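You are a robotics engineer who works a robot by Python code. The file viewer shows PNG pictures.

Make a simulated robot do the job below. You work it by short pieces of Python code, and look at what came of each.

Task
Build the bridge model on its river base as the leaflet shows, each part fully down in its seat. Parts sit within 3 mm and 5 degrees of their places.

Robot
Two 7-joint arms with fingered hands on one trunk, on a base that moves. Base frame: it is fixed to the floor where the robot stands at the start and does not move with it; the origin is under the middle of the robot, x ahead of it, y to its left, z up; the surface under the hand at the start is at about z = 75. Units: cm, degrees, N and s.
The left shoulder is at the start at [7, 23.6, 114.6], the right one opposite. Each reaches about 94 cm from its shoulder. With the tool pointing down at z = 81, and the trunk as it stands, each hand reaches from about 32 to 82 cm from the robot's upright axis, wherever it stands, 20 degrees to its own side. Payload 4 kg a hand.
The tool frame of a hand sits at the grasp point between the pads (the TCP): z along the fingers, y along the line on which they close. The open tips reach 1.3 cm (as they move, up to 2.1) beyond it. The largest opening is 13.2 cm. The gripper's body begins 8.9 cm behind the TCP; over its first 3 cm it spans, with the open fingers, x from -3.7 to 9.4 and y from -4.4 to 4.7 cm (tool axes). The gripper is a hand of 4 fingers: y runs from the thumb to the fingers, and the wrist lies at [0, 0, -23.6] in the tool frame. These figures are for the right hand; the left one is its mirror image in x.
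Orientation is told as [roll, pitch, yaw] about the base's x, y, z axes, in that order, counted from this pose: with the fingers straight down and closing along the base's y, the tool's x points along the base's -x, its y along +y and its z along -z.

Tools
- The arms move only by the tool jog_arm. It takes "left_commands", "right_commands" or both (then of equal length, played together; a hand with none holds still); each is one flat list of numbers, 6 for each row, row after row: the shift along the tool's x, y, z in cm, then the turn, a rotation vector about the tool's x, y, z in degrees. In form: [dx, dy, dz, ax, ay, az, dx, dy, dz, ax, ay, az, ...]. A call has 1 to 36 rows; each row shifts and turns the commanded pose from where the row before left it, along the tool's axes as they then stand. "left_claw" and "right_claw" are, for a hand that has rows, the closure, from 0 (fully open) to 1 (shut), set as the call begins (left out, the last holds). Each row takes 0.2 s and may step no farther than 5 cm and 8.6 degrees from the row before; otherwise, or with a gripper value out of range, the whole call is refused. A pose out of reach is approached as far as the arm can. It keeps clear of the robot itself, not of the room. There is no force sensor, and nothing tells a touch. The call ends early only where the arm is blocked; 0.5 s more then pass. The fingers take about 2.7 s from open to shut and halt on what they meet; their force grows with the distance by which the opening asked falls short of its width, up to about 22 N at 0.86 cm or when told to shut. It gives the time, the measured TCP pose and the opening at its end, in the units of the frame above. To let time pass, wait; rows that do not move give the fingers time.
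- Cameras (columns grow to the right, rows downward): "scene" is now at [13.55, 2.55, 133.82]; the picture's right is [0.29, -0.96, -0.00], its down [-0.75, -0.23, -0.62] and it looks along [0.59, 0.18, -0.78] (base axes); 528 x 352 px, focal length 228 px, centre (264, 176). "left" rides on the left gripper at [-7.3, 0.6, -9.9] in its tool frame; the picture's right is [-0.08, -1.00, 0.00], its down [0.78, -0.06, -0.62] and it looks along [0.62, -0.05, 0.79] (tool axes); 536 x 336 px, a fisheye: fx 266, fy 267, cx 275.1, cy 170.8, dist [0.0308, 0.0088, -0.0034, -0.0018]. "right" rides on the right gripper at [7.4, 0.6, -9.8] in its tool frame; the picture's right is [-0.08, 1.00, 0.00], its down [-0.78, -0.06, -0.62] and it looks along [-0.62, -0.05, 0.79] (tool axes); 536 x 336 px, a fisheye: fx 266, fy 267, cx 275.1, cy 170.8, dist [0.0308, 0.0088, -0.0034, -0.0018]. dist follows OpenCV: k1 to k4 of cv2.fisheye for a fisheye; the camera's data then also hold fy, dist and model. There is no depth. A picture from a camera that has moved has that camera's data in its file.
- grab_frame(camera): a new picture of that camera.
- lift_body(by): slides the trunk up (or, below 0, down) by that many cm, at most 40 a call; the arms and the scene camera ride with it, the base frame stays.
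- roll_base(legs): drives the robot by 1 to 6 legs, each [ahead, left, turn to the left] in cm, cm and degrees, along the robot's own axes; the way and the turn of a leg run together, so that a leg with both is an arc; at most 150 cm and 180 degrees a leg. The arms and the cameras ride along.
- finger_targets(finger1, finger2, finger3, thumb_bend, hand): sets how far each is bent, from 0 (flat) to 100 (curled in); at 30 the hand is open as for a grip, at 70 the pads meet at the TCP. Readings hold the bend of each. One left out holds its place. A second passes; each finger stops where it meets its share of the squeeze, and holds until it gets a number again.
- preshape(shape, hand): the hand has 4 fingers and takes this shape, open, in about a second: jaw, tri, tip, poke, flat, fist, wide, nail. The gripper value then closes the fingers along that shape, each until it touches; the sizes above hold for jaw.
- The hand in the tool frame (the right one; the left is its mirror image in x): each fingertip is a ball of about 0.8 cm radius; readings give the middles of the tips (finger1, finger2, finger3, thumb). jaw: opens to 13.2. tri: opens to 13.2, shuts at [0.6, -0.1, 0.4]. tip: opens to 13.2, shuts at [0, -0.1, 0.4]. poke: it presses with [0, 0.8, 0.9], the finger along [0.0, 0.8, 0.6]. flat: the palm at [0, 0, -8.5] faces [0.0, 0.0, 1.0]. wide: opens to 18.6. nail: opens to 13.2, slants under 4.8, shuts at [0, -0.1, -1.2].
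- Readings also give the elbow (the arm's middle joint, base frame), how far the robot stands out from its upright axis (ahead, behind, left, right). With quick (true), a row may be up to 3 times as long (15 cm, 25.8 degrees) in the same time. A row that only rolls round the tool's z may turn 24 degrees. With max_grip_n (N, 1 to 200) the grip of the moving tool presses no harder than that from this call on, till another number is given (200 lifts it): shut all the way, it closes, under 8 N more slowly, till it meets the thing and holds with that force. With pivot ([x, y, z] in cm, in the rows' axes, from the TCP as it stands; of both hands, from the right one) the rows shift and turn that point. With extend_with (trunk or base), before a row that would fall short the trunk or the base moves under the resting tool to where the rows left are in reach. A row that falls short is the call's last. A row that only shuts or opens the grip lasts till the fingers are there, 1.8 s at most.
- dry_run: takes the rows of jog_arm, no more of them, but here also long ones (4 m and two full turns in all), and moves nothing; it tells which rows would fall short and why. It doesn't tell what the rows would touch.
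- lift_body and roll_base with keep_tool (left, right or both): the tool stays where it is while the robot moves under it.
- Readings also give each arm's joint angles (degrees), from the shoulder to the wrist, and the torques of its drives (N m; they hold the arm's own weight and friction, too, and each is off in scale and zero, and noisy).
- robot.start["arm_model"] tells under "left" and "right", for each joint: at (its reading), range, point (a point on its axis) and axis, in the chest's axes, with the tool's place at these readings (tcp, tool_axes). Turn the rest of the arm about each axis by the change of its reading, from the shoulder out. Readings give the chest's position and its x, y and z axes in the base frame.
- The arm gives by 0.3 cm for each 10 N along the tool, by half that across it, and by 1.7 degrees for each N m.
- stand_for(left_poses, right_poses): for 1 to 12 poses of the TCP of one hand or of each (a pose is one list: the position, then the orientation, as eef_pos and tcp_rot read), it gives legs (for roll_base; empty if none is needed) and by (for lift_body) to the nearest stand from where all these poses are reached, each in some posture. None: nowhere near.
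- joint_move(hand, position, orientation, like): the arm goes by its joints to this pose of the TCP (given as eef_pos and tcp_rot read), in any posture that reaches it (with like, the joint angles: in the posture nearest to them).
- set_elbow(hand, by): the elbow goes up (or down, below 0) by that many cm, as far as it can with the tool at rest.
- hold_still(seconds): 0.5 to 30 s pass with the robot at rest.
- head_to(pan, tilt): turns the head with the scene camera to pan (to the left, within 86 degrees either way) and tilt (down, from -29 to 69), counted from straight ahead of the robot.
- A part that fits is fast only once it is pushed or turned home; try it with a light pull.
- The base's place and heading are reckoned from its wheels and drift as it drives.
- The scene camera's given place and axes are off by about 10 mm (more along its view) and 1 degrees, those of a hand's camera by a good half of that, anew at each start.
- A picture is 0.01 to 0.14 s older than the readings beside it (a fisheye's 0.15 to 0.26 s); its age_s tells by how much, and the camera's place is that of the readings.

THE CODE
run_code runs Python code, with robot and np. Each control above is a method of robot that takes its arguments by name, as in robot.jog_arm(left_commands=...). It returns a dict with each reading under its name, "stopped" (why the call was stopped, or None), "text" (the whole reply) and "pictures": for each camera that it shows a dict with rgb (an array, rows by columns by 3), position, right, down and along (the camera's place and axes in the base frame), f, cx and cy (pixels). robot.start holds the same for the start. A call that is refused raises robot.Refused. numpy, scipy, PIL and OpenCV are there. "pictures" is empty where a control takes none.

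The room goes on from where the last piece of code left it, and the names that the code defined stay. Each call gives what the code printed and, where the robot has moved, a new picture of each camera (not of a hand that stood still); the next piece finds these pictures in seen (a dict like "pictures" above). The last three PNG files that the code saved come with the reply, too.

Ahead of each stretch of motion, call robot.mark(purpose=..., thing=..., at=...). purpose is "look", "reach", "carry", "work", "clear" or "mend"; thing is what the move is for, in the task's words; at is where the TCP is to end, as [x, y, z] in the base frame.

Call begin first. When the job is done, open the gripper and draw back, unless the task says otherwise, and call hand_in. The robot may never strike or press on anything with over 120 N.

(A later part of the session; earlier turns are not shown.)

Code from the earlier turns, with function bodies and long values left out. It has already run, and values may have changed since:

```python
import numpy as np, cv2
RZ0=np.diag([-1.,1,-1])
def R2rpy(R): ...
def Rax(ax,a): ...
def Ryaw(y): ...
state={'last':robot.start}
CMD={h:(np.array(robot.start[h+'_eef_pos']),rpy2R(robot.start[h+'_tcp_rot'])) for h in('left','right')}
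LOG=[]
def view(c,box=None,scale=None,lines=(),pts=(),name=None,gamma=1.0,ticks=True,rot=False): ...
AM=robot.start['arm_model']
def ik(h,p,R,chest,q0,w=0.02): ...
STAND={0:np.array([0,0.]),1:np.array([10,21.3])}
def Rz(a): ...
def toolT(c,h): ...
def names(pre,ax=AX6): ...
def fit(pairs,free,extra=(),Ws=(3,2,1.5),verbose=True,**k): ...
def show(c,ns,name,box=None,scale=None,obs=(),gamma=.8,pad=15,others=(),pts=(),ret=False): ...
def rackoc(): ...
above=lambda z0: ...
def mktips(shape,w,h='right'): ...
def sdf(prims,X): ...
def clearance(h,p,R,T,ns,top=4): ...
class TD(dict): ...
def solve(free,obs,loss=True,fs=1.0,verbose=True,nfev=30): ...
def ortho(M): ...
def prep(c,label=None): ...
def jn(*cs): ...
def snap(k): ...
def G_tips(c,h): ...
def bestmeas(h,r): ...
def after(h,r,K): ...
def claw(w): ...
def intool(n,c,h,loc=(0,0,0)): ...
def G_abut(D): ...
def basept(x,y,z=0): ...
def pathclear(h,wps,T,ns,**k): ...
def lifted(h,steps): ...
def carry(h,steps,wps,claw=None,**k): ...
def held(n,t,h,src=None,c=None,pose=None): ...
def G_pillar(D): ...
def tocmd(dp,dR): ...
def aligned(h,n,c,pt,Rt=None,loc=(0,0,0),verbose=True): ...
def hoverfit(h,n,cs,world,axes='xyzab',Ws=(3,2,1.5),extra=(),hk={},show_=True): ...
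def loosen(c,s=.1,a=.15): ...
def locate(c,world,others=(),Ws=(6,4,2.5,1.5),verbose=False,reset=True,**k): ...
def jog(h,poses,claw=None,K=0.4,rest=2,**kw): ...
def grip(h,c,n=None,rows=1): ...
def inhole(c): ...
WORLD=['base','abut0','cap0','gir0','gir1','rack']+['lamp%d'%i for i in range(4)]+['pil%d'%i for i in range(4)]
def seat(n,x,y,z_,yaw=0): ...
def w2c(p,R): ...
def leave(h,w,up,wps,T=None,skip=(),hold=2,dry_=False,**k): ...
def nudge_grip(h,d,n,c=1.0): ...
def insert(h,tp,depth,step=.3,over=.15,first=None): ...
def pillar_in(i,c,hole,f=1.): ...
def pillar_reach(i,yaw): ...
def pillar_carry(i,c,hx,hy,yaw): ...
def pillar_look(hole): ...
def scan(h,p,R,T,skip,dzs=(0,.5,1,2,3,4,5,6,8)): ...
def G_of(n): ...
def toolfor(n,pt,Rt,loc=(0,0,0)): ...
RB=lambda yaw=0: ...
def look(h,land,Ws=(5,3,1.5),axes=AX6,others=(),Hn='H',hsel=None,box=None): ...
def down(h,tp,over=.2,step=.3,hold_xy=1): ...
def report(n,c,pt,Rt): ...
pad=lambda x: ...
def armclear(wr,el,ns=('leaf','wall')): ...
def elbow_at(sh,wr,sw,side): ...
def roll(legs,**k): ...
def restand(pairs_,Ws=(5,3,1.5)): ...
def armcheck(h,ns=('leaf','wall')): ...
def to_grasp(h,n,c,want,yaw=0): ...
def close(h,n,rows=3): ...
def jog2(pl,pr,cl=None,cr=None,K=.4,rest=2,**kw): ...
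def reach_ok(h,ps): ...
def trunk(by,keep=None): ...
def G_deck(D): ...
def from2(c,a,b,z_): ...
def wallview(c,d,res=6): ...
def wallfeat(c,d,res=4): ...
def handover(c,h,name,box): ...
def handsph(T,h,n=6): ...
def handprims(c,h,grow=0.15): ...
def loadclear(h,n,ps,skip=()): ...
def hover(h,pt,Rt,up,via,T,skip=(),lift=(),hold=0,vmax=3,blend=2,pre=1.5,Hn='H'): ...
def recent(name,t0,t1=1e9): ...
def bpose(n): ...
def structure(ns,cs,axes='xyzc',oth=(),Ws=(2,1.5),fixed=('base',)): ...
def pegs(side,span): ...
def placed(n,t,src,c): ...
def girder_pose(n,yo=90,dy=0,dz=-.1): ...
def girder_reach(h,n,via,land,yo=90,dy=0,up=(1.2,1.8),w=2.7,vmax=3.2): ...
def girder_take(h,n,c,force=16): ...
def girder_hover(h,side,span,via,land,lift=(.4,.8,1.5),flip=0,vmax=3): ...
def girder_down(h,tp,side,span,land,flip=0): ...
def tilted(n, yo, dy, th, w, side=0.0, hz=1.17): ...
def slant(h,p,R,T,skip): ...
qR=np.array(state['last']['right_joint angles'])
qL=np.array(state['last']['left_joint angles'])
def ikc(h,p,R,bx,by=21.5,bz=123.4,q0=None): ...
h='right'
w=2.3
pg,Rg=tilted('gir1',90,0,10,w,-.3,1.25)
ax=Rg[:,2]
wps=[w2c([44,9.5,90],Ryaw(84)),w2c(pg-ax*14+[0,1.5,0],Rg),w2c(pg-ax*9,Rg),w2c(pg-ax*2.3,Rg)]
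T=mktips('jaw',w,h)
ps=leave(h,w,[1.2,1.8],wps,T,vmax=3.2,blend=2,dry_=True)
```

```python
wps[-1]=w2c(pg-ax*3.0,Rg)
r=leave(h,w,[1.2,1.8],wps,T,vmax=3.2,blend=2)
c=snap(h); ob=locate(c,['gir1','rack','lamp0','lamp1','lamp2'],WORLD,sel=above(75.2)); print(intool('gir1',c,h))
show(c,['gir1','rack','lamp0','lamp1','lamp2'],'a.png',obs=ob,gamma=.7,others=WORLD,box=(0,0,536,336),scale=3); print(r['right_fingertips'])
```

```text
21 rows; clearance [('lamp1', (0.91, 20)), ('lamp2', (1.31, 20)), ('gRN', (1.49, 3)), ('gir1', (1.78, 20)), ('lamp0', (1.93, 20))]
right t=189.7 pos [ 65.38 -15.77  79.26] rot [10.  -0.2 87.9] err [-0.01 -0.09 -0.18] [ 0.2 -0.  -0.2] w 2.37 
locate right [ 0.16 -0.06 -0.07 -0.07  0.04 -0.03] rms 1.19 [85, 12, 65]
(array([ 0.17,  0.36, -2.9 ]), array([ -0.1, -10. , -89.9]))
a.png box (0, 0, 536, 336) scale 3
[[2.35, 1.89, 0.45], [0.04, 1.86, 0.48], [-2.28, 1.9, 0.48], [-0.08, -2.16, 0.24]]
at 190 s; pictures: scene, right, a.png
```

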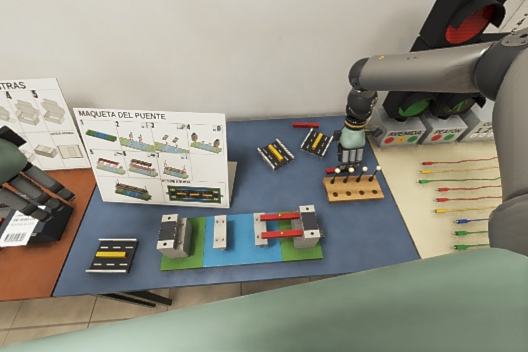

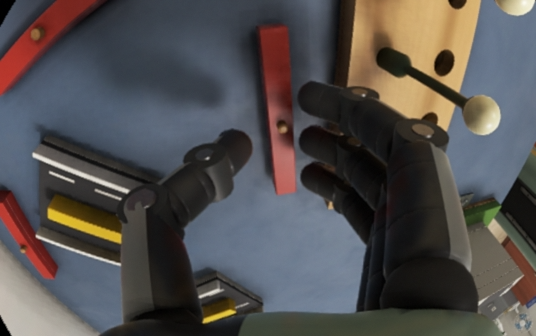

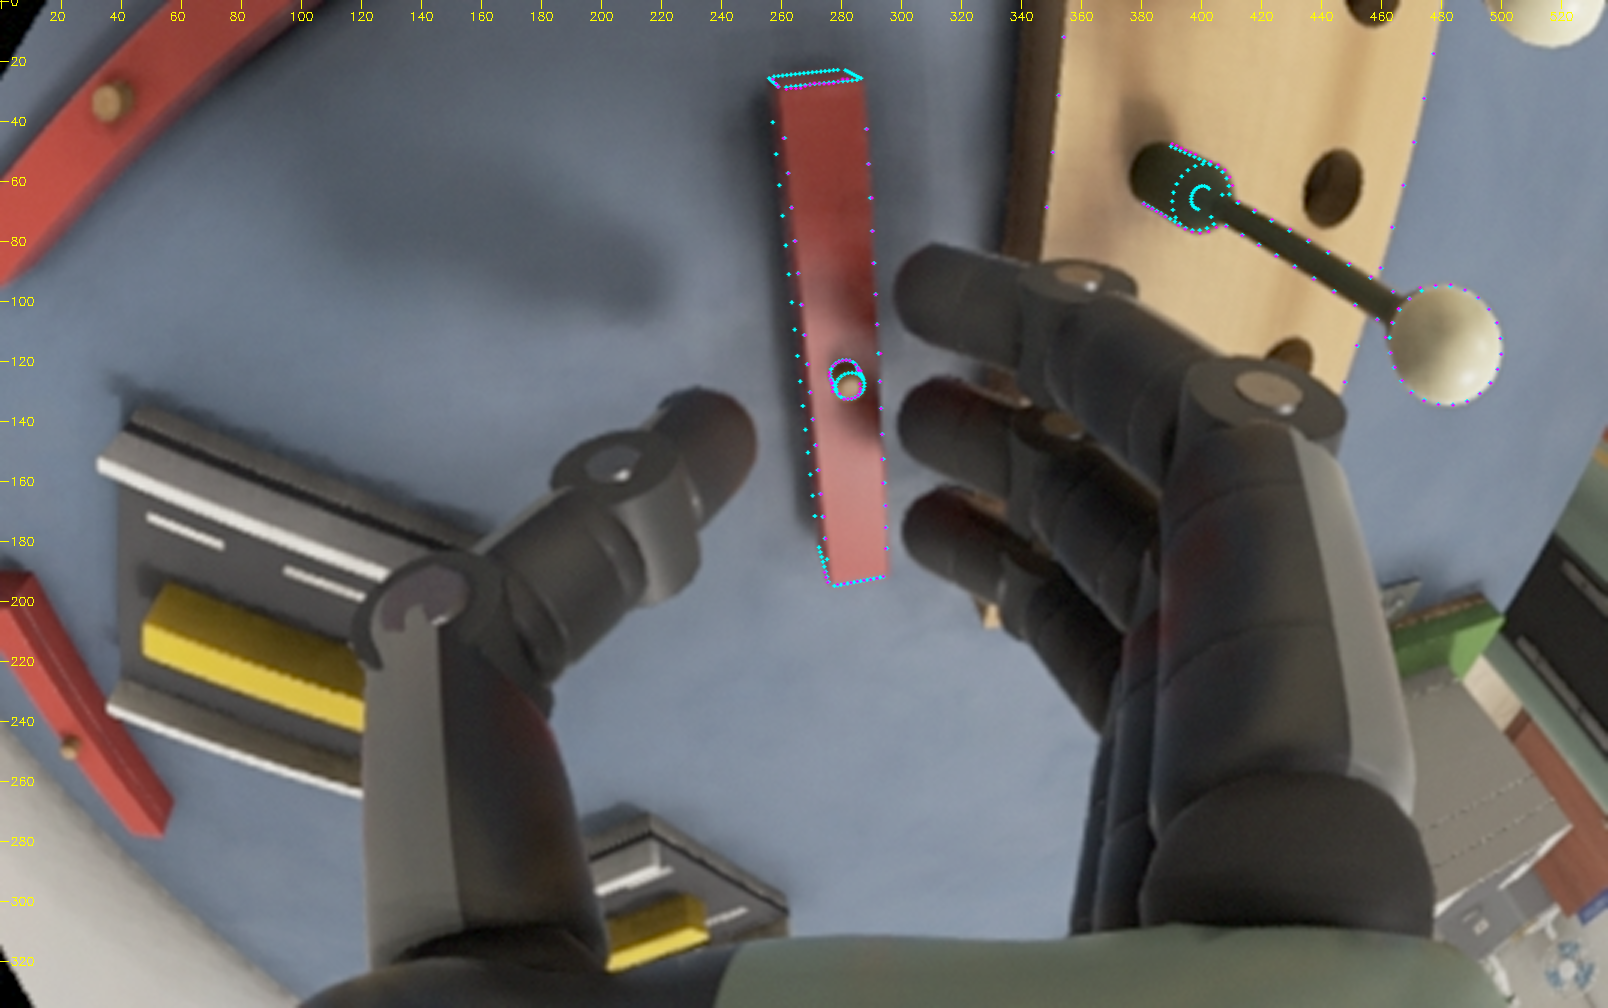

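```python
def to_world(h,c,pg,Rg):
    p,R=toolT(c,h); dp,dR=tocmd(np.array(pg)-p,Rg@R.T); return CMD[h][0]+dp,dR@CMD[h][1]
pg,Rg=tilted('gir1',90,0,10,w,-.33,1.18)
print(slant(h,pg,Rg,r['right_fingertips'],[]))
tp=to_world(h,c,pg,Rg); print(np.round(tp[0]-CMD[h][0],2))
axc=tp[1][:,2]
r=jog(h,[(tp[0]-axc*d,tp[1]) for d in (2.3,1.4,.7,.25,0)],K=0)
c=snap(h); ob=locate(c,['gir1','rack','lamp0','lamp1','lamp2'],WORLD,sel=above(75.2)); print(intool('gir1',c,h),np.round(toolT(c,h)[0]-pg,2)); print(r['right_fingertips'])
show(c,['gir1','rack'],'a.png',obs=ob,gamma=.7,others=WORLD,box=(170,0,420,250))
```

```text
([('rack', 0.2), ('gir1', 0.21), ('lamp1', 0.79), ('lamp2', 1.14)], 'table', np.float64(0.08))
[-0.64  0.19 -2.74]
right t=191.4 pos [ 64.9  -15.51  76.66] rot [ 9.6 -0.1 87.8] err [0.15 0.01 0.03] [ 0.1 -0.4 -0.3] w 2.35 
locate right [ 0.16 -0.15  0.01  0.06  0.09 -0.08] rms 1.18 [106, 15, 52]
(array([-0.05,  0.29, -0.38]), array([ -0.2,  -9.7, -89.7])) [0.14 0.05 0.27]
[[2.35, 1.89, 0.45], [0.04, 1.86, 0.48], [-2.28, 1.9, 0.48], [0.03, -2.04, 0.34]]
a.png box (170, 0, 420, 250) scale 4
at 191 s; pictures: scene, right, a.png
```

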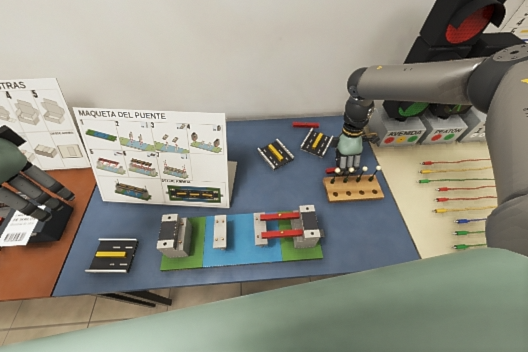

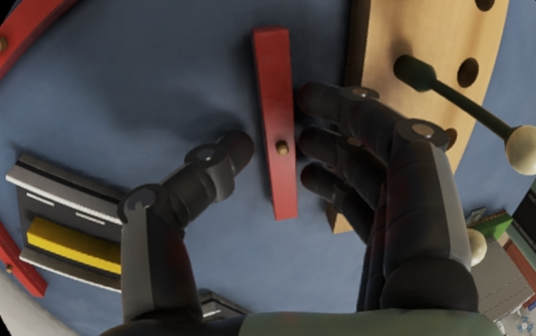

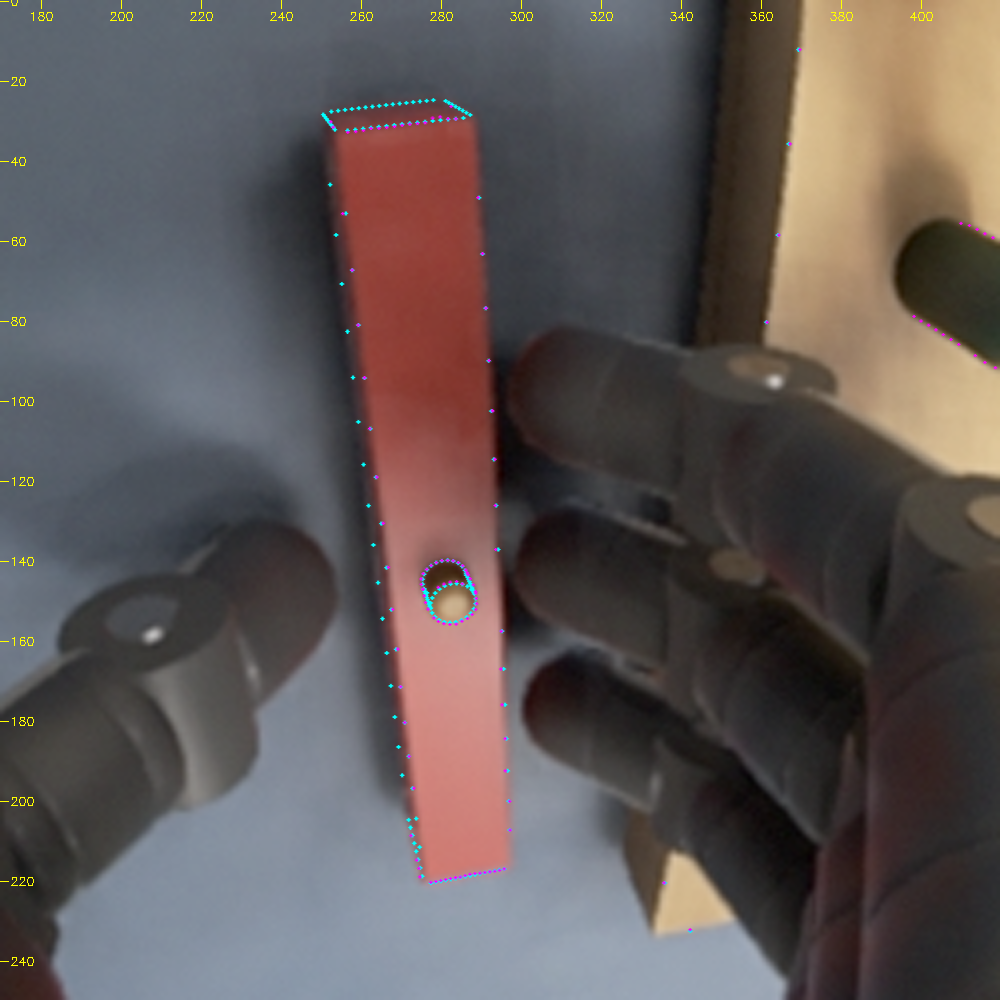

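```python
tp=to_world(h,c,pg+[0,0,-.05],Rg); print(np.round(tp[0]-CMD[h][0],2))
r=jog(h,[tp],K=0)
c=snap(h); ob=locate(c,['gir1','rack','lamp0','lamp1','lamp2'],WORLD,sel=above(75.2)); it=intool('gir1',c,h); print(it,np.round(toolT(c,h)[0]-pg,2)); print(r['right_fingertips'])
if it[0][2]>-.2:
    Hn=girder_take(h,'gir1',c); c=snap(h); show(c,[Hn],'a.png',gamma=.7,box=(170,0,420,250))
```

```text
[-0.14 -0.05 -0.32]
right t=192.1 pos [ 64.93 -15.62  76.73] rot [ 9.7  0.3 88.4] err [ 0.32 -0.05  0.42] [-0.2 -0.5 -0. ] w 2.35 
locate right [ 0.16 -0.11 -0.02  0.03 -0.03 -0.15] rms 1.23 [104, 15, 52]
(array([-0.05,  0.35, -0.36]), array([  0.3,  -9.6, -90.1])) [0.2  0.05 0.24]
[[2.35, 1.89, 0.45], [0.04, 1.86, 0.48], [-2.28, 1.9, 0.48], [0.03, -2.04, 0.34]]
at 192 s; pictures: scene
```

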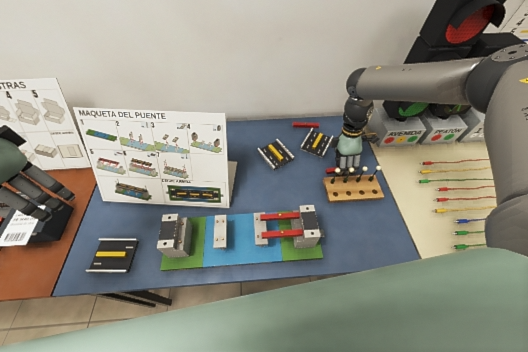

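```python
seen_t=set()
for x in LOG[-12:]:
    s=x['state']
    if s['clock'] in seen_t: continue
    seen_t.add(s['clock']); print(s['clock'],s['right_eef_pos'],s['right_tcp_rot'],s['right_joint angles'],s['right_joint torques'],s['right_bend'])
print(CMD[h][0],R2rpy(CMD[h][1]))
p,R=toolT(c,h); print(clearance(h,p,R,r['right_fingertips'],WORLD))
c=snap(h); print(c['state']['right_eef_pos'],c['state']['right_fingertips'])
view(c,(270,30,536,290),name='a.png',gamma=.6)
s=snap('scene'); view(s,(310,130,400,210),name='b.png',gamma=.7)
```

```text
170.0 [47.18, 11.3, 86.03] [-0.5, 0.9, 83.7] [102.6, 24.4, -117.4, 128.0, -66.3, -4.3, 16.3] [19.35, 0.27, 7.03, 1.82, -0.55, 0.31, 0.2] [69.0, 69.0, 69.0, 66.0]
172.1 [46.95, 11.43, 84.54] [0.1, 0.3, 83.3] [100.7, 24.6, -118.2, 127.1, -65.4, -6.0, 15.6] [17.65, 0.45, 5.81, 1.94, -0.26, 0.27, 0.15] [69.0, 69.0, 69.0, 66.0]
177.2 [44.05, -12.51, 76.5] [-0.1, 0.0, 121.4] [87.3, 70.8, -121.7, 124.9, -61.2, -19.5, -72.0] [11.85, 1.02, 4.8, 2.32, -0.37, 0.21, 0.1] [62.0, 62.0, 62.0, 62.0]
178.3 [44.32, -12.33, 76.38] [-0.5, -0.1, 121.4] [87.3, 71.0, -121.6, 125.0, -60.8, -19.7, -72.2] [11.06, 1.65, 4.15, 3.41, -1.31, 0.49, 0.18] [68.0, 68.0, 68.0, 66.0]
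182.0 [42.38, 11.91, 85.83] [-0.7, -0.3, 83.8] [97.7, 24.3, -112.7, 135.9, -71.2, -9.7, 25.0] [17.95, 0.89, 6.77, 2.29, -0.46, 0.11, 0.14] [69.0, 69.0, 69.0, 66.0]
183.9 [41.98, 11.64, 84.5] [-0.1, -0.3, 83.8] [95.9, 24.6, -113.8, 135.0, -70.6, -11.3, 23.6] [17.12, 0.5, 6.52, 2.47, -0.19, 0.18, 0.17] [69.0, 69.0, 69.0, 66.0]
189.7 [65.38, -15.77, 79.26] [10.0, -0.2, 87.9] [95.7, 38.7, -129.5, 71.6, -64.9, 21.0, -54.6] [23.02, -0.87, 5.33, -1.39, -0.76, 0.22, 0.29] [63.0, 63.0, 63.0, 63.0]
191.4 [64.9, -15.51, 76.66] [9.6, -0.1, 87.8] [90.8, 39.6, -124.5, 70.3, -65.7, 17.0, -55.9] [20.12, -0.39, 5.8, 0.98, -0.6, 0.58, 0.14] [63.0, 63.0, 63.0, 63.0]
192.1 [64.93, -15.62, 76.73] [9.7, 0.3, 88.4] [90.7, 39.2, -124.7, 70.1, -65.7, 16.7, -56.1] [16.95, -0.04, 4.13, 1.81, -0.55, 0.68, 0.16] [63.0, 63.0, 63.0, 63.0]
[ 64.60554464 -15.56735572  76.3085843 ] [10.25148818  0.15330199 88.45127141]
[('gir1', 0.03), ('rack', 0.47), ('lamp1', 1.04), ('lamp2', 1.48)]
[64.93, -15.62, 76.73] [[2.35, 1.89, 0.45], [0.04, 1.86, 0.48], [-2.28, 1.9, 0.48], [0.03, -2.04, 0.34]]
a.png box (270, 30, 536, 290) scale 4
b.png box (310, 130, 400, 210) scale 13
at 192 s; pictures: a.png, b.png
```

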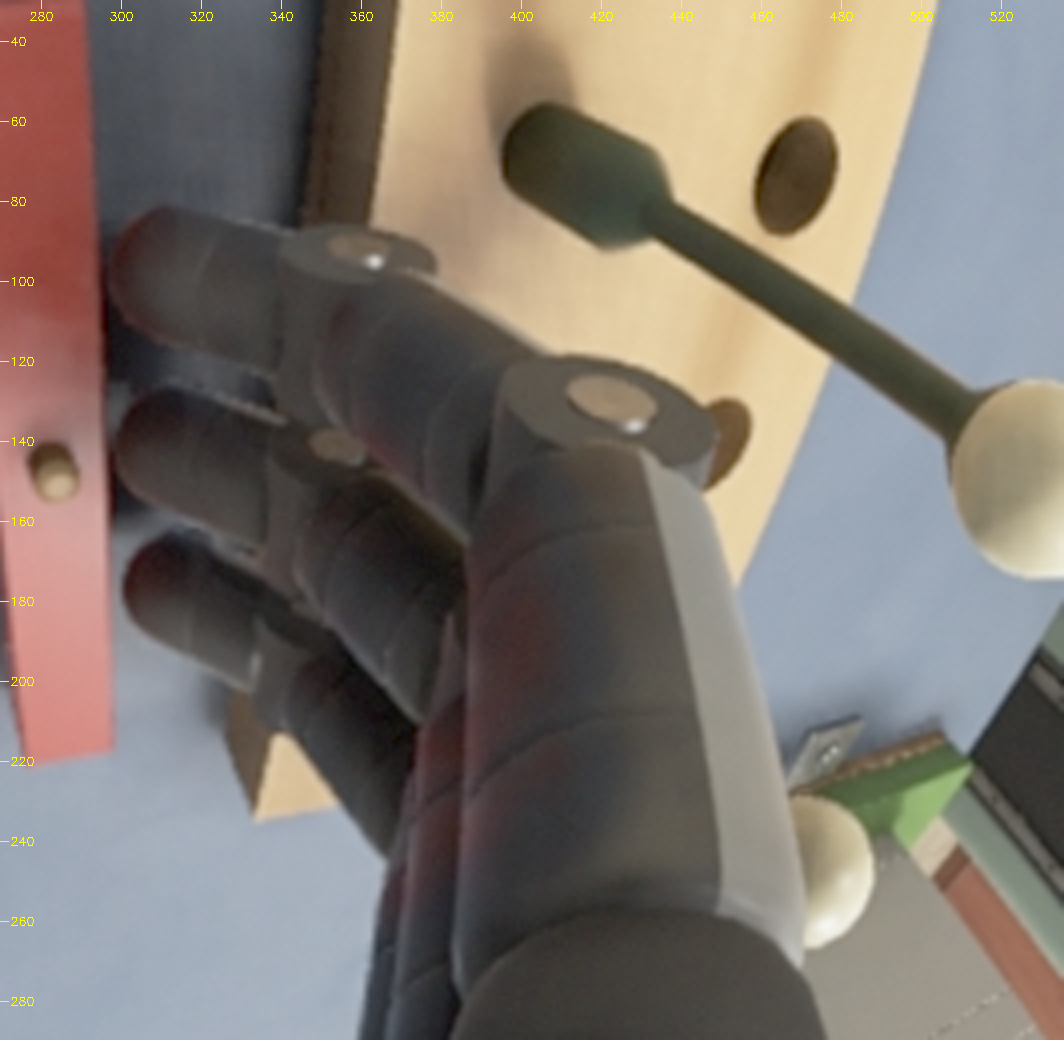

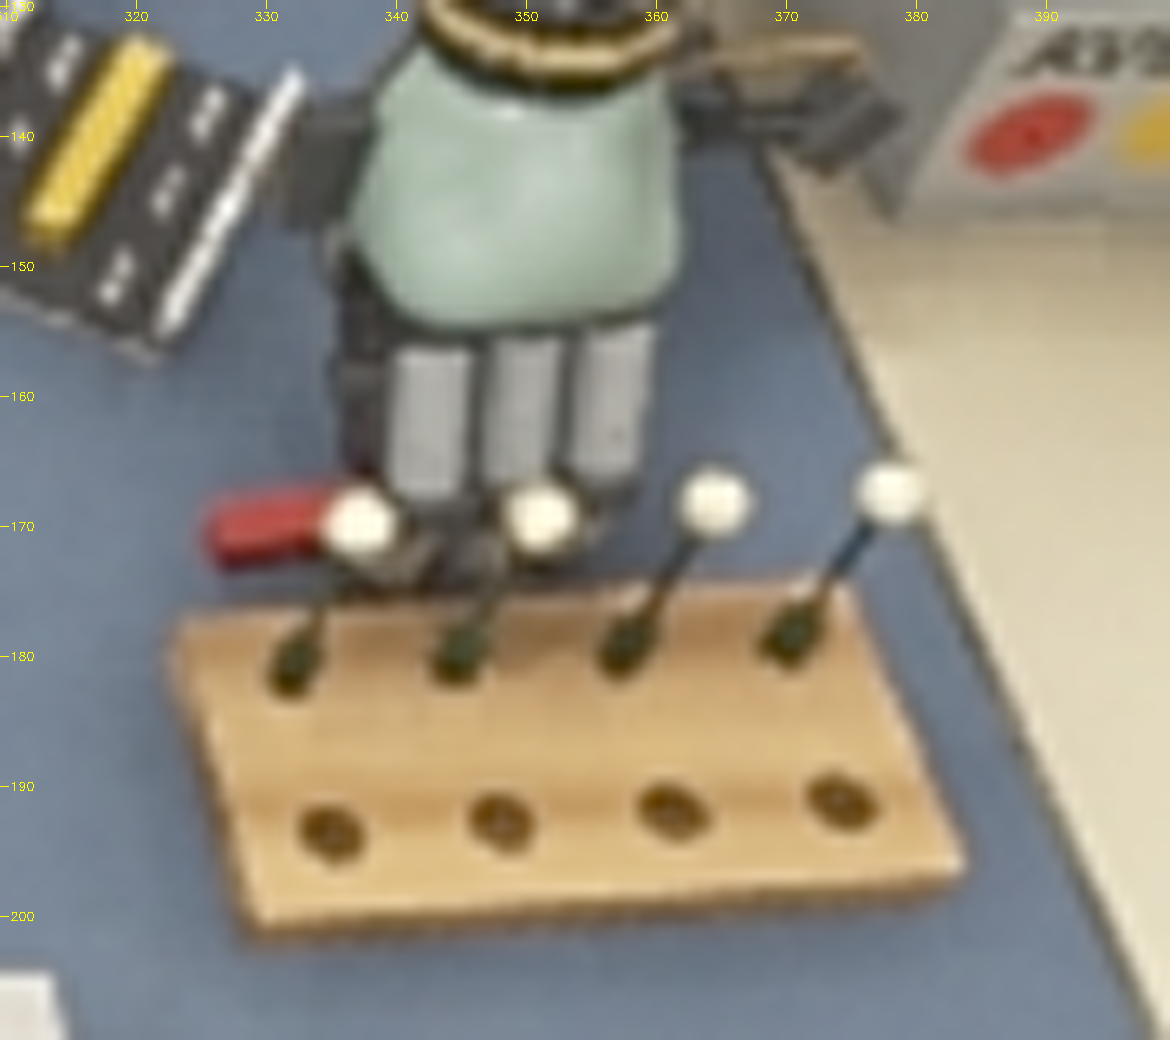

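```python
CMD0=CMD[h]
held('HR','girder',h,'gir1',c)
tp=(np.array([64.88,-15.57,76.45]),CMD[h][1])
r=jog(h,[tp]*4,1.0,K=0,rest=0,max_grip_n=16); print(r['right_fingertips'],r['right_joint torques'])
c=snap(h); ob=locate(c,['rack','lamp0','lamp1','lamp2'],WORLD,sel=above(75.2))
o2=fit([('HR',c)],names('HR'),Ws=(12,8,5,3,1.5)); show(c,['HR','rack'],'a.png',gamma=.7,box=(170,0,420,250),obs=ob+o2)
```

```text
right t=193.4 pos [ 65.14 -15.51  76.69] rot [ 9.9  0.2 88.5] err [0.26 0.06 0.24] [-0.1 -0.4  0. ] w 1.31 
[[2.21, 1.32, 0.53], [0.04, 1.24, 0.53], [-2.31, 1.16, 0.54], [0.03, -1.45, 0.19]] [19.14, 0.44, 5.07, 0.23, -1.05, 0.45, 0.07]
locate right [ 0.16 -0.12 -0.04  0.03 -0.07 -0.03] rms 1.52 [15, 3, 52]
rms 1.10 n 134
   HR x=-0.06(0.00) y=-0.03(0.00) z=-0.28(0.01) a=-6.25(0.25) b=-0.23(0.12) c=-90.44(0.06)
a.png box (170, 0, 420, 250) scale 4
at 193 s; pictures: scene, right, a.png
```

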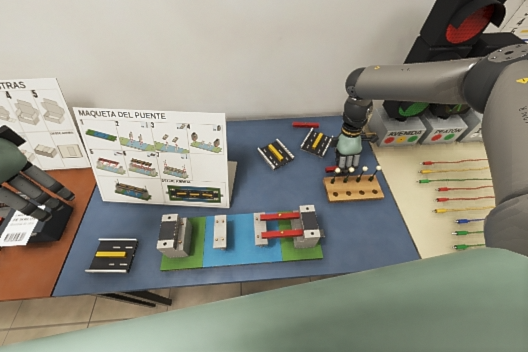

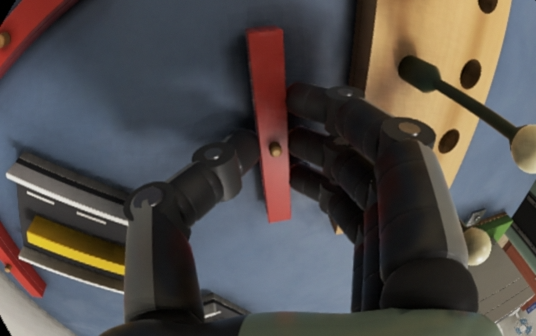

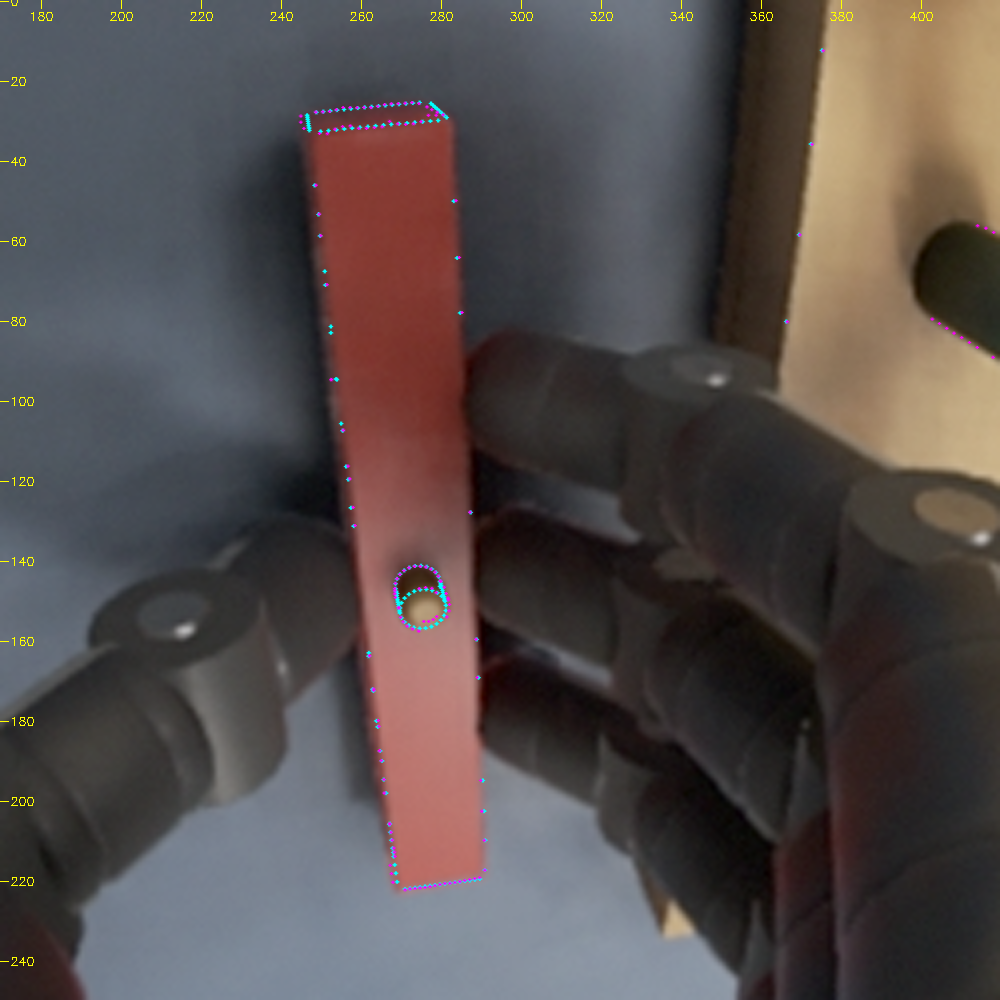

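```python
WORLD.remove('gir1')
LAND=['base','capR','capL','abutR','abutL','gRF','gRN']
p0,R0=CMD[h]; p0=np.array([65.05,-15.55,76.6]); CMDs=CMD[h]
via=[(p0-R0[:,2]*11+[0,0,1],R0),w2c([58,8,92],Rz(85)@Rax([1,0,0],8)@RZ0),w2c([50.5,29,90.5],Rz(84)@Rax([1,0,0],6.3)@RZ0)]
c,tp=girder_hover(h,1,1,via,LAND,lift=(.5,.8,1.2),flip=0)
```

```text
peg distance 9.47 mid [ 2.58 10.99  8.  ] yaw -0.20
26 rows; clearance [('lamp1', (0.57, 2)), ('lamp2', (1.05, 2)), ('lamp0', (1.67, 2)), ('rack', (2.15, 2)), ('capL', (2.34, 25))]
load clearance [('abutL', (0.49, 20)), ('capL', (0.67, 21)), ('pil2', (1.82, 21)), ('lamp0', (4.35, 6))]
right t=199.3 pos [49.74 32.92 86.07] rot [ 6.2  0.2 84.2] err [-0.03  0.08 -0.14] [ 0.  -0.1  0.1] w 1.28 
[98.1, -8.0, -110.6, 91.5, -66.5, 13.2, 15.7]
locate right [ 0.18  0.01 -0.    0.04  0.09 -0.09] rms 0.98 [17, 123, 82]
rms 0.99 n 114
   HR x=-0.03(0.00) y=0.02(0.00) z=-0.21(0.01) a=-8.83(0.29) b=0.09(0.12) c=-91.48(0.06)
a.png box (0, 0, 536, 336) scale 3
part off target by [ 0.03 -0.13  1.17] turn needed [0.5 2.5 0.9]
at 199 s; pictures: scene, right, a.png
```

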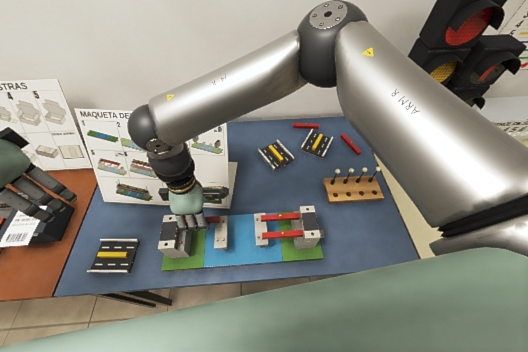

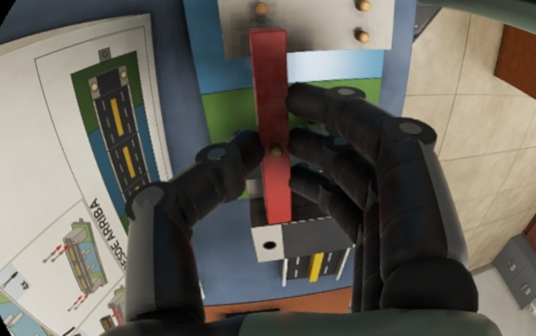

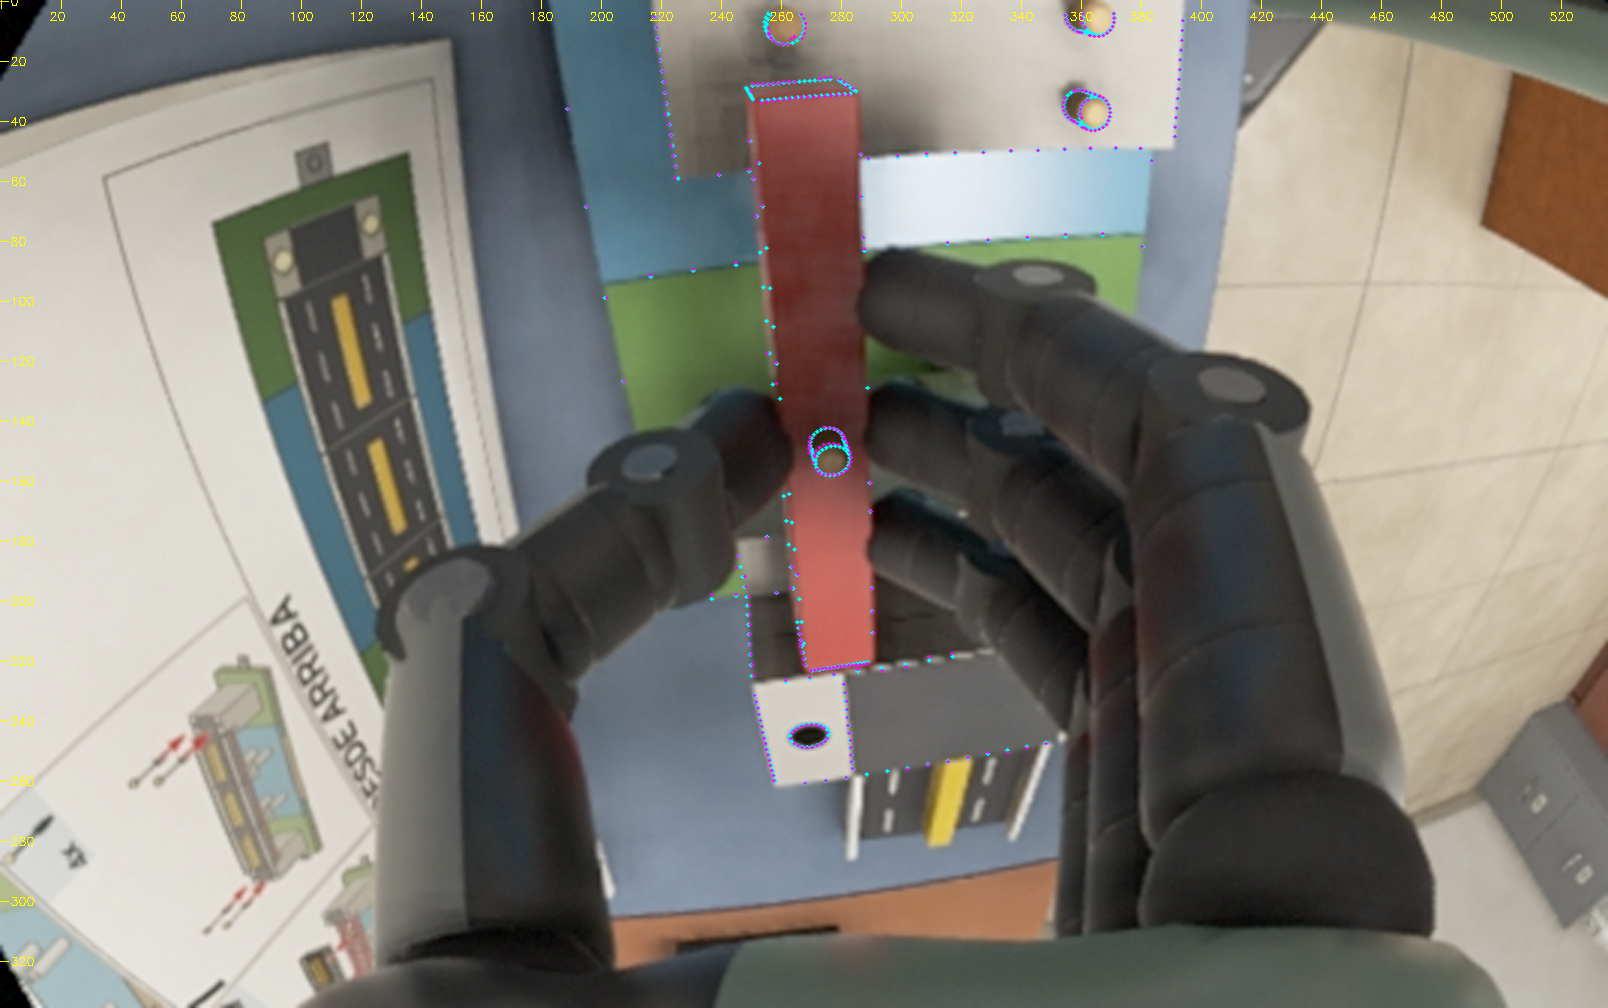

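```python
c=girder_down(h,tp,1,1,LAND); print(np.round(tp[0],2), state['last']['right_joint torques'])
```

```text
right t=201.2 pos [49.72 33.05 84.8 ] rot [ 8.7  0.  85.3] err [-0.02  0.05  0.02] [-0.1 -0.1  0.2] w 1.29 
locate right [ 0.24 -0.03 -0.01  0.    0.06 -0.21] rms 1.00 [15, 124, 91]
rms 1.25 n 121
   HR x=-0.04(0.00) y=0.01(0.00) z=-0.17(0.01) a=-7.19(0.31) b=0.03(0.13) c=-91.48(0.06)
a.png box (0, 0, 536, 336) scale 3
OFF (base axes) [ 0.11 -0.03 -0.03] angles [-0.1  1.5 -0.2]
[49.74 33.   84.98] [20.0, 1.86, 6.68, 0.87, -0.72, 0.42, 0.2]
at 201 s; pictures: scene, right, a.png
```

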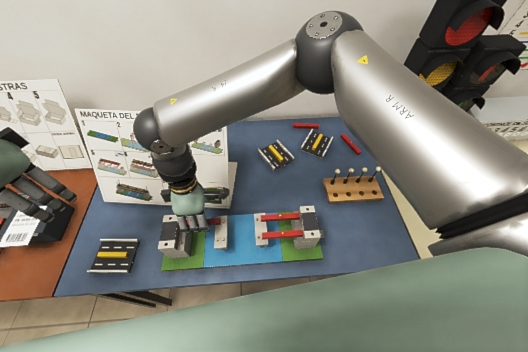

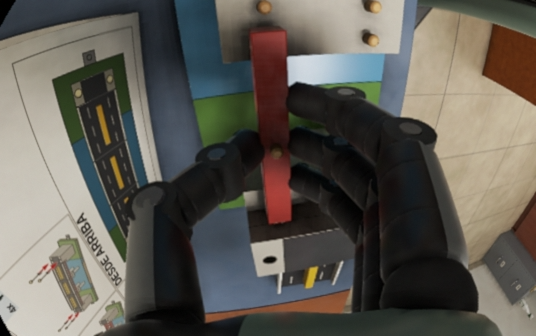

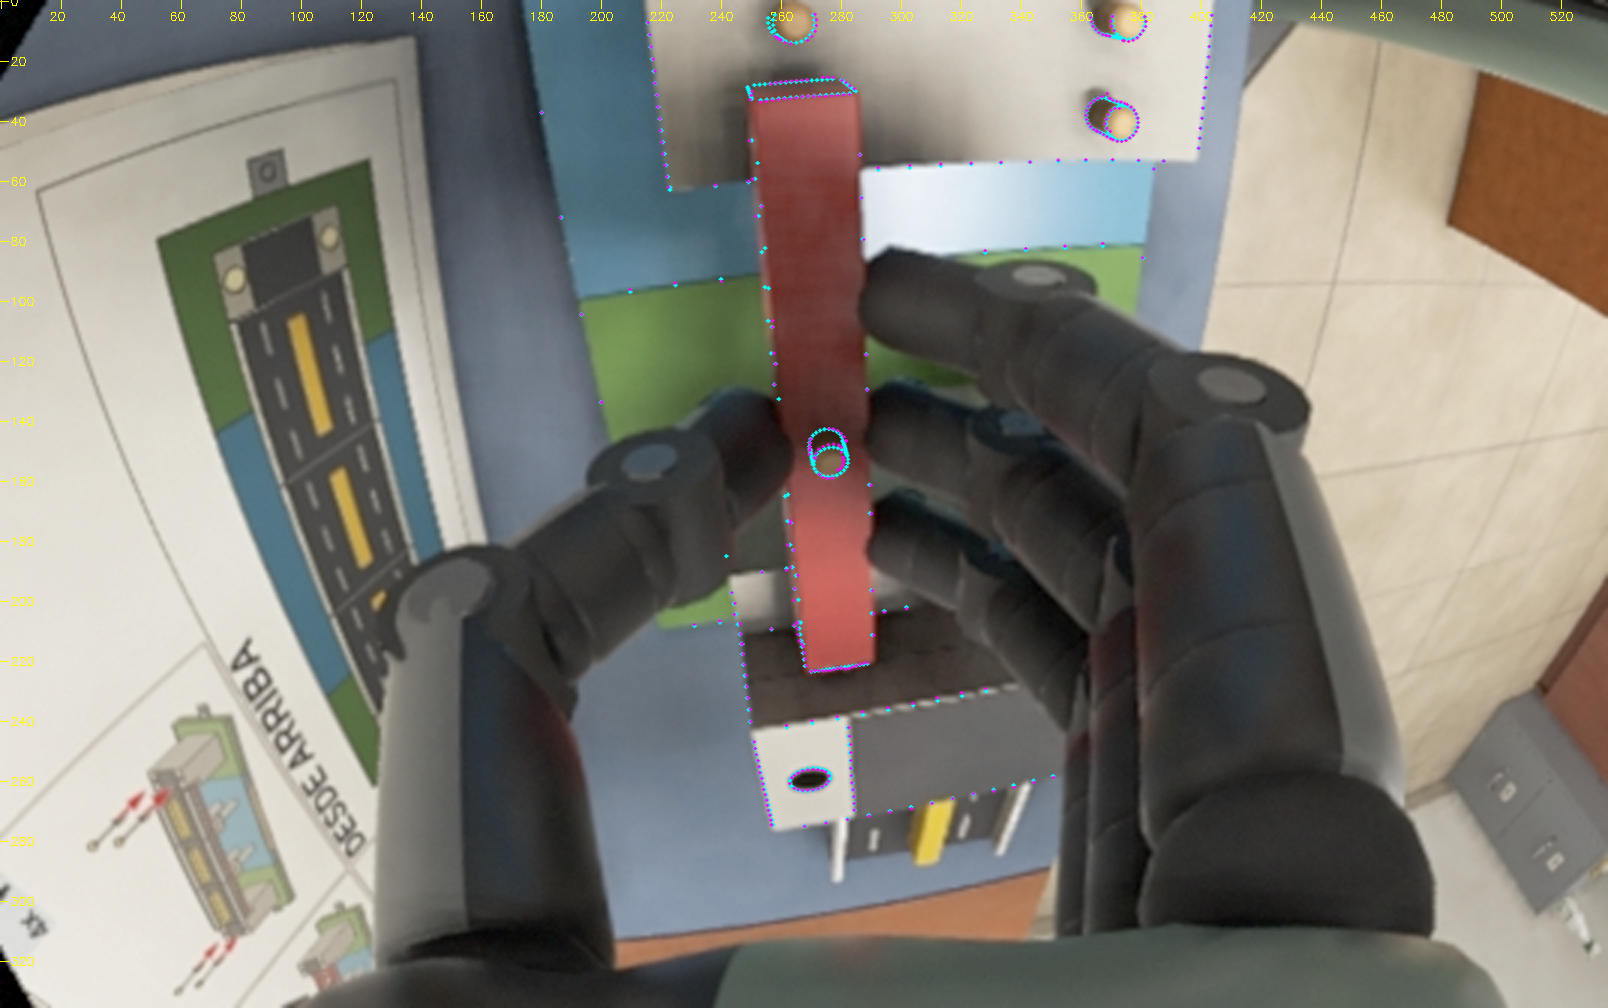

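```python
placed('gLF','girder','HR',c); LAND.append('gLF'); print(bpose('gLF'),STAND)
for yo in (90,-90):
  for dy in (-2.5,-1.5,0,1.5,2,2.5):
    for w in (2.3,2.7):
        p,R=girder_pose('gir3',yo,dy); print('gir3',yo,dy,w,np.round(p,1),np.round(R2rpy(R)[2]),scan('right',p,R,mktips('jaw',w),['gir3']))
for yo in (90,-90):
    p,R=girder_pose('gir5',yo,0); print('gir5',yo,np.round(p,1),np.round(R2rpy(R)[2]),scan('left',p,R,mktips('jaw',2.7,'left'),['gir5'],dzs=(0,1,2,4,8,12,16,20,25,30)))
    p,R=girder_pose('gir2',yo,0); print('gir2',yo,np.round(p,1),np.round(R2rpy(R)[2]),scan('right',p,R,mktips('jaw',2.7),['gir2']))
c184=[x for x in LOG if x['name']=='right' and x['t']==183.9][-1]; view(c184,name='a.png',gamma=.5,scale=3)
```

```text
(array([ 2.61, 10.97,  8.02]), array([ 0. ,  0. , -0.2])) {0: array([0., 0.]), 1: array([10. , 21.3]), 2: array([25.99, 21.58]), 3: array([10.14, 21.56]), 4: array([26.9, 21.1]), 5: array([10.13, 21.12])}
gir3 90 -2.5 2.3 [ 88.2 -11.9  76.2] 76.0 [('deck0', -0.91), ('wall', 1.13), ('gir2', 8.2), ('deck1', 9)]
gir3 90 -2.5 2.7 [ 88.2 -11.9  76.2] 76.0 [('deck0', -0.95), ('wall', 1.04), ('gir2', 8.18), ('deck1', 9)]
gir3 90 -1.5 2.3 [ 88.4 -10.9  76.2] 76.0 [('deck0', -0.51), ('wall', 1.0), ('gir2', 9), ('deck1', 9)]
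gir3 90 -1.5 2.7 [ 88.4 -10.9  76.2] 76.0 [('deck0', -0.55), ('wall', 0.91), ('gir2', 9), ('deck1', 9)]
gir3 90 0 2.3 [88.8 -9.5 76.2] 76.0 [('deck0', -0.91), ('wall', 0.8), ('deck1', 9), ('gir2', 9)]
gir3 90 0 2.7 [88.8 -9.5 76.2] 76.0 [('deck0', -1.03), ('wall', 0.7), ('deck1', 9), ('gir2', 9)]
gir3 90 1.5 2.3 [89.1 -8.  76.2] 76.0 [('deck0', 0.07), ('wall', 0.6), ('deck1', 8.56), ('gir2', 9)]
gir3 90 1.5 2.7 [89.1 -8.  76.2] 76.0 [('deck0', 0.01), ('wall', 0.5), ('deck1', 8.51), ('gir2', 9)]
gir3 90 2 2.3 [89.2 -7.5 76.2] 76.0 [('deck0', 0.51), ('wall', 0.53), ('deck1', 8.18), ('gir2', 9)]
gir3 90 2 2.7 [89.2 -7.5 76.2] 76.0 [('wall', 0.44), ('deck0', 0.44), ('deck1', 8.12), ('gir2', 9)]
gir3 90 2.5 2.3 [89.4 -7.1 76.2] 76.0 [('wall', 0.46), ('deck0', 0.96), ('deck1', 7.79), ('gir2', 9)]
gir3 90 2.5 2.7 [89.4 -7.1 76.2] 76.0 [('wall', 0.37), ('deck0', 0.89), ('deck1', 7.73), ('gir2', 9)]
gir3 -90 -2.5 2.3 [ 88.5 -12.   76.2] -104.0 [('deck0', -0.72), ('wall', 0.97), ('gir2', 9), ('deck1', 9)]
gir3 -90 -2.5 2.7 [ 88.5 -12.   76.2] -104.0 [('deck0', -0.82), ('wall', 0.88), ('gir2', 9), ('deck1', 9)]
gir3 -90 -1.5 2.3 [ 88.7 -11.   76.2] -104.0 [('deck0', -0.39), ('wall', 0.83), ('gir2', 9), ('deck1', 9)]
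gir3 -90 -1.5 2.7 [ 88.7 -11.   76.2] -104.0 [('deck0', -0.45), ('wall', 0.75), ('gir2', 9), ('deck1', 9)]
gir3 -90 0 2.3 [89.1 -9.6 76.2] -104.0 [('wall', 0.63), ('deck0', 0.87), ('deck1', 9), ('gir2', 9)]
gir3 -90 0 2.7 [89.1 -9.6 76.2] -104.0 [('wall', 0.55), ('deck0', 0.82), ('deck1', 9), ('gir2', 9)]
gir3 -90 1.5 2.3 [89.4 -8.1 76.2] -104.0 [('wall', 0.43), ('deck0', 2.15), ('deck1', 9), ('gir2', 9)]
gir3 -90 1.5 2.7 [89.4 -8.1 76.2] -104.0 [('wall', 0.34), ('deck0', 2.1), ('deck1', 9), ('gir2', 9)]
gir3 -90 2 2.3 [89.5 -7.6 76.2] -104.0 [('wall', 0.36), ('deck0', 2.59), ('deck1', 9), ('gir2', 9)]
gir3 -90 2 2.7 [89.5 -7.6 76.2] -104.0 [('wall', 0.28), ('deck0', 2.54), ('deck1', 9), ('gir2', 9)]
gir3 -90 2.5 2.3 [89.7 -7.1 76.2] -104.0 [('wall', 0.29), ('deck0', 3.01), ('deck1', 9), ('gir2', 9)]
gir3 -90 2.5 2.7 [89.7 -7.1 76.2] -104.0 [('wall', 0.21), ('deck0', 2.97), ('deck1', 9), ('gir2', 9)]
gir5 90 [92.4 53.3 76.3] 141.0 [('rib', 2.92), ('leaf', 3.58), ('foot', 4.45), ('wall', 4.74)]
gir2 90 [ 75.9 -23.8  76.2] 16.0 [('deck0', 2.03), ('tl', 4.4), ('lamp3', 8.33), ('lamp2', 9)]
gir5 -90 [92.6 53.5 76.3] -39.0 [('wall', 1.17), ('rib', 5.95), ('foot', 6.53), ('leaf', 7.02)]
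gir2 -90 [ 76.  -24.1  76.2] -164.0 [('tl', 3.69), ('deck0', 3.88), ('wall', 8.71), ('gir3', 9)]
a.png box (0, 0, 536, 336) scale 3
at 201 s; pictures: a.png
```

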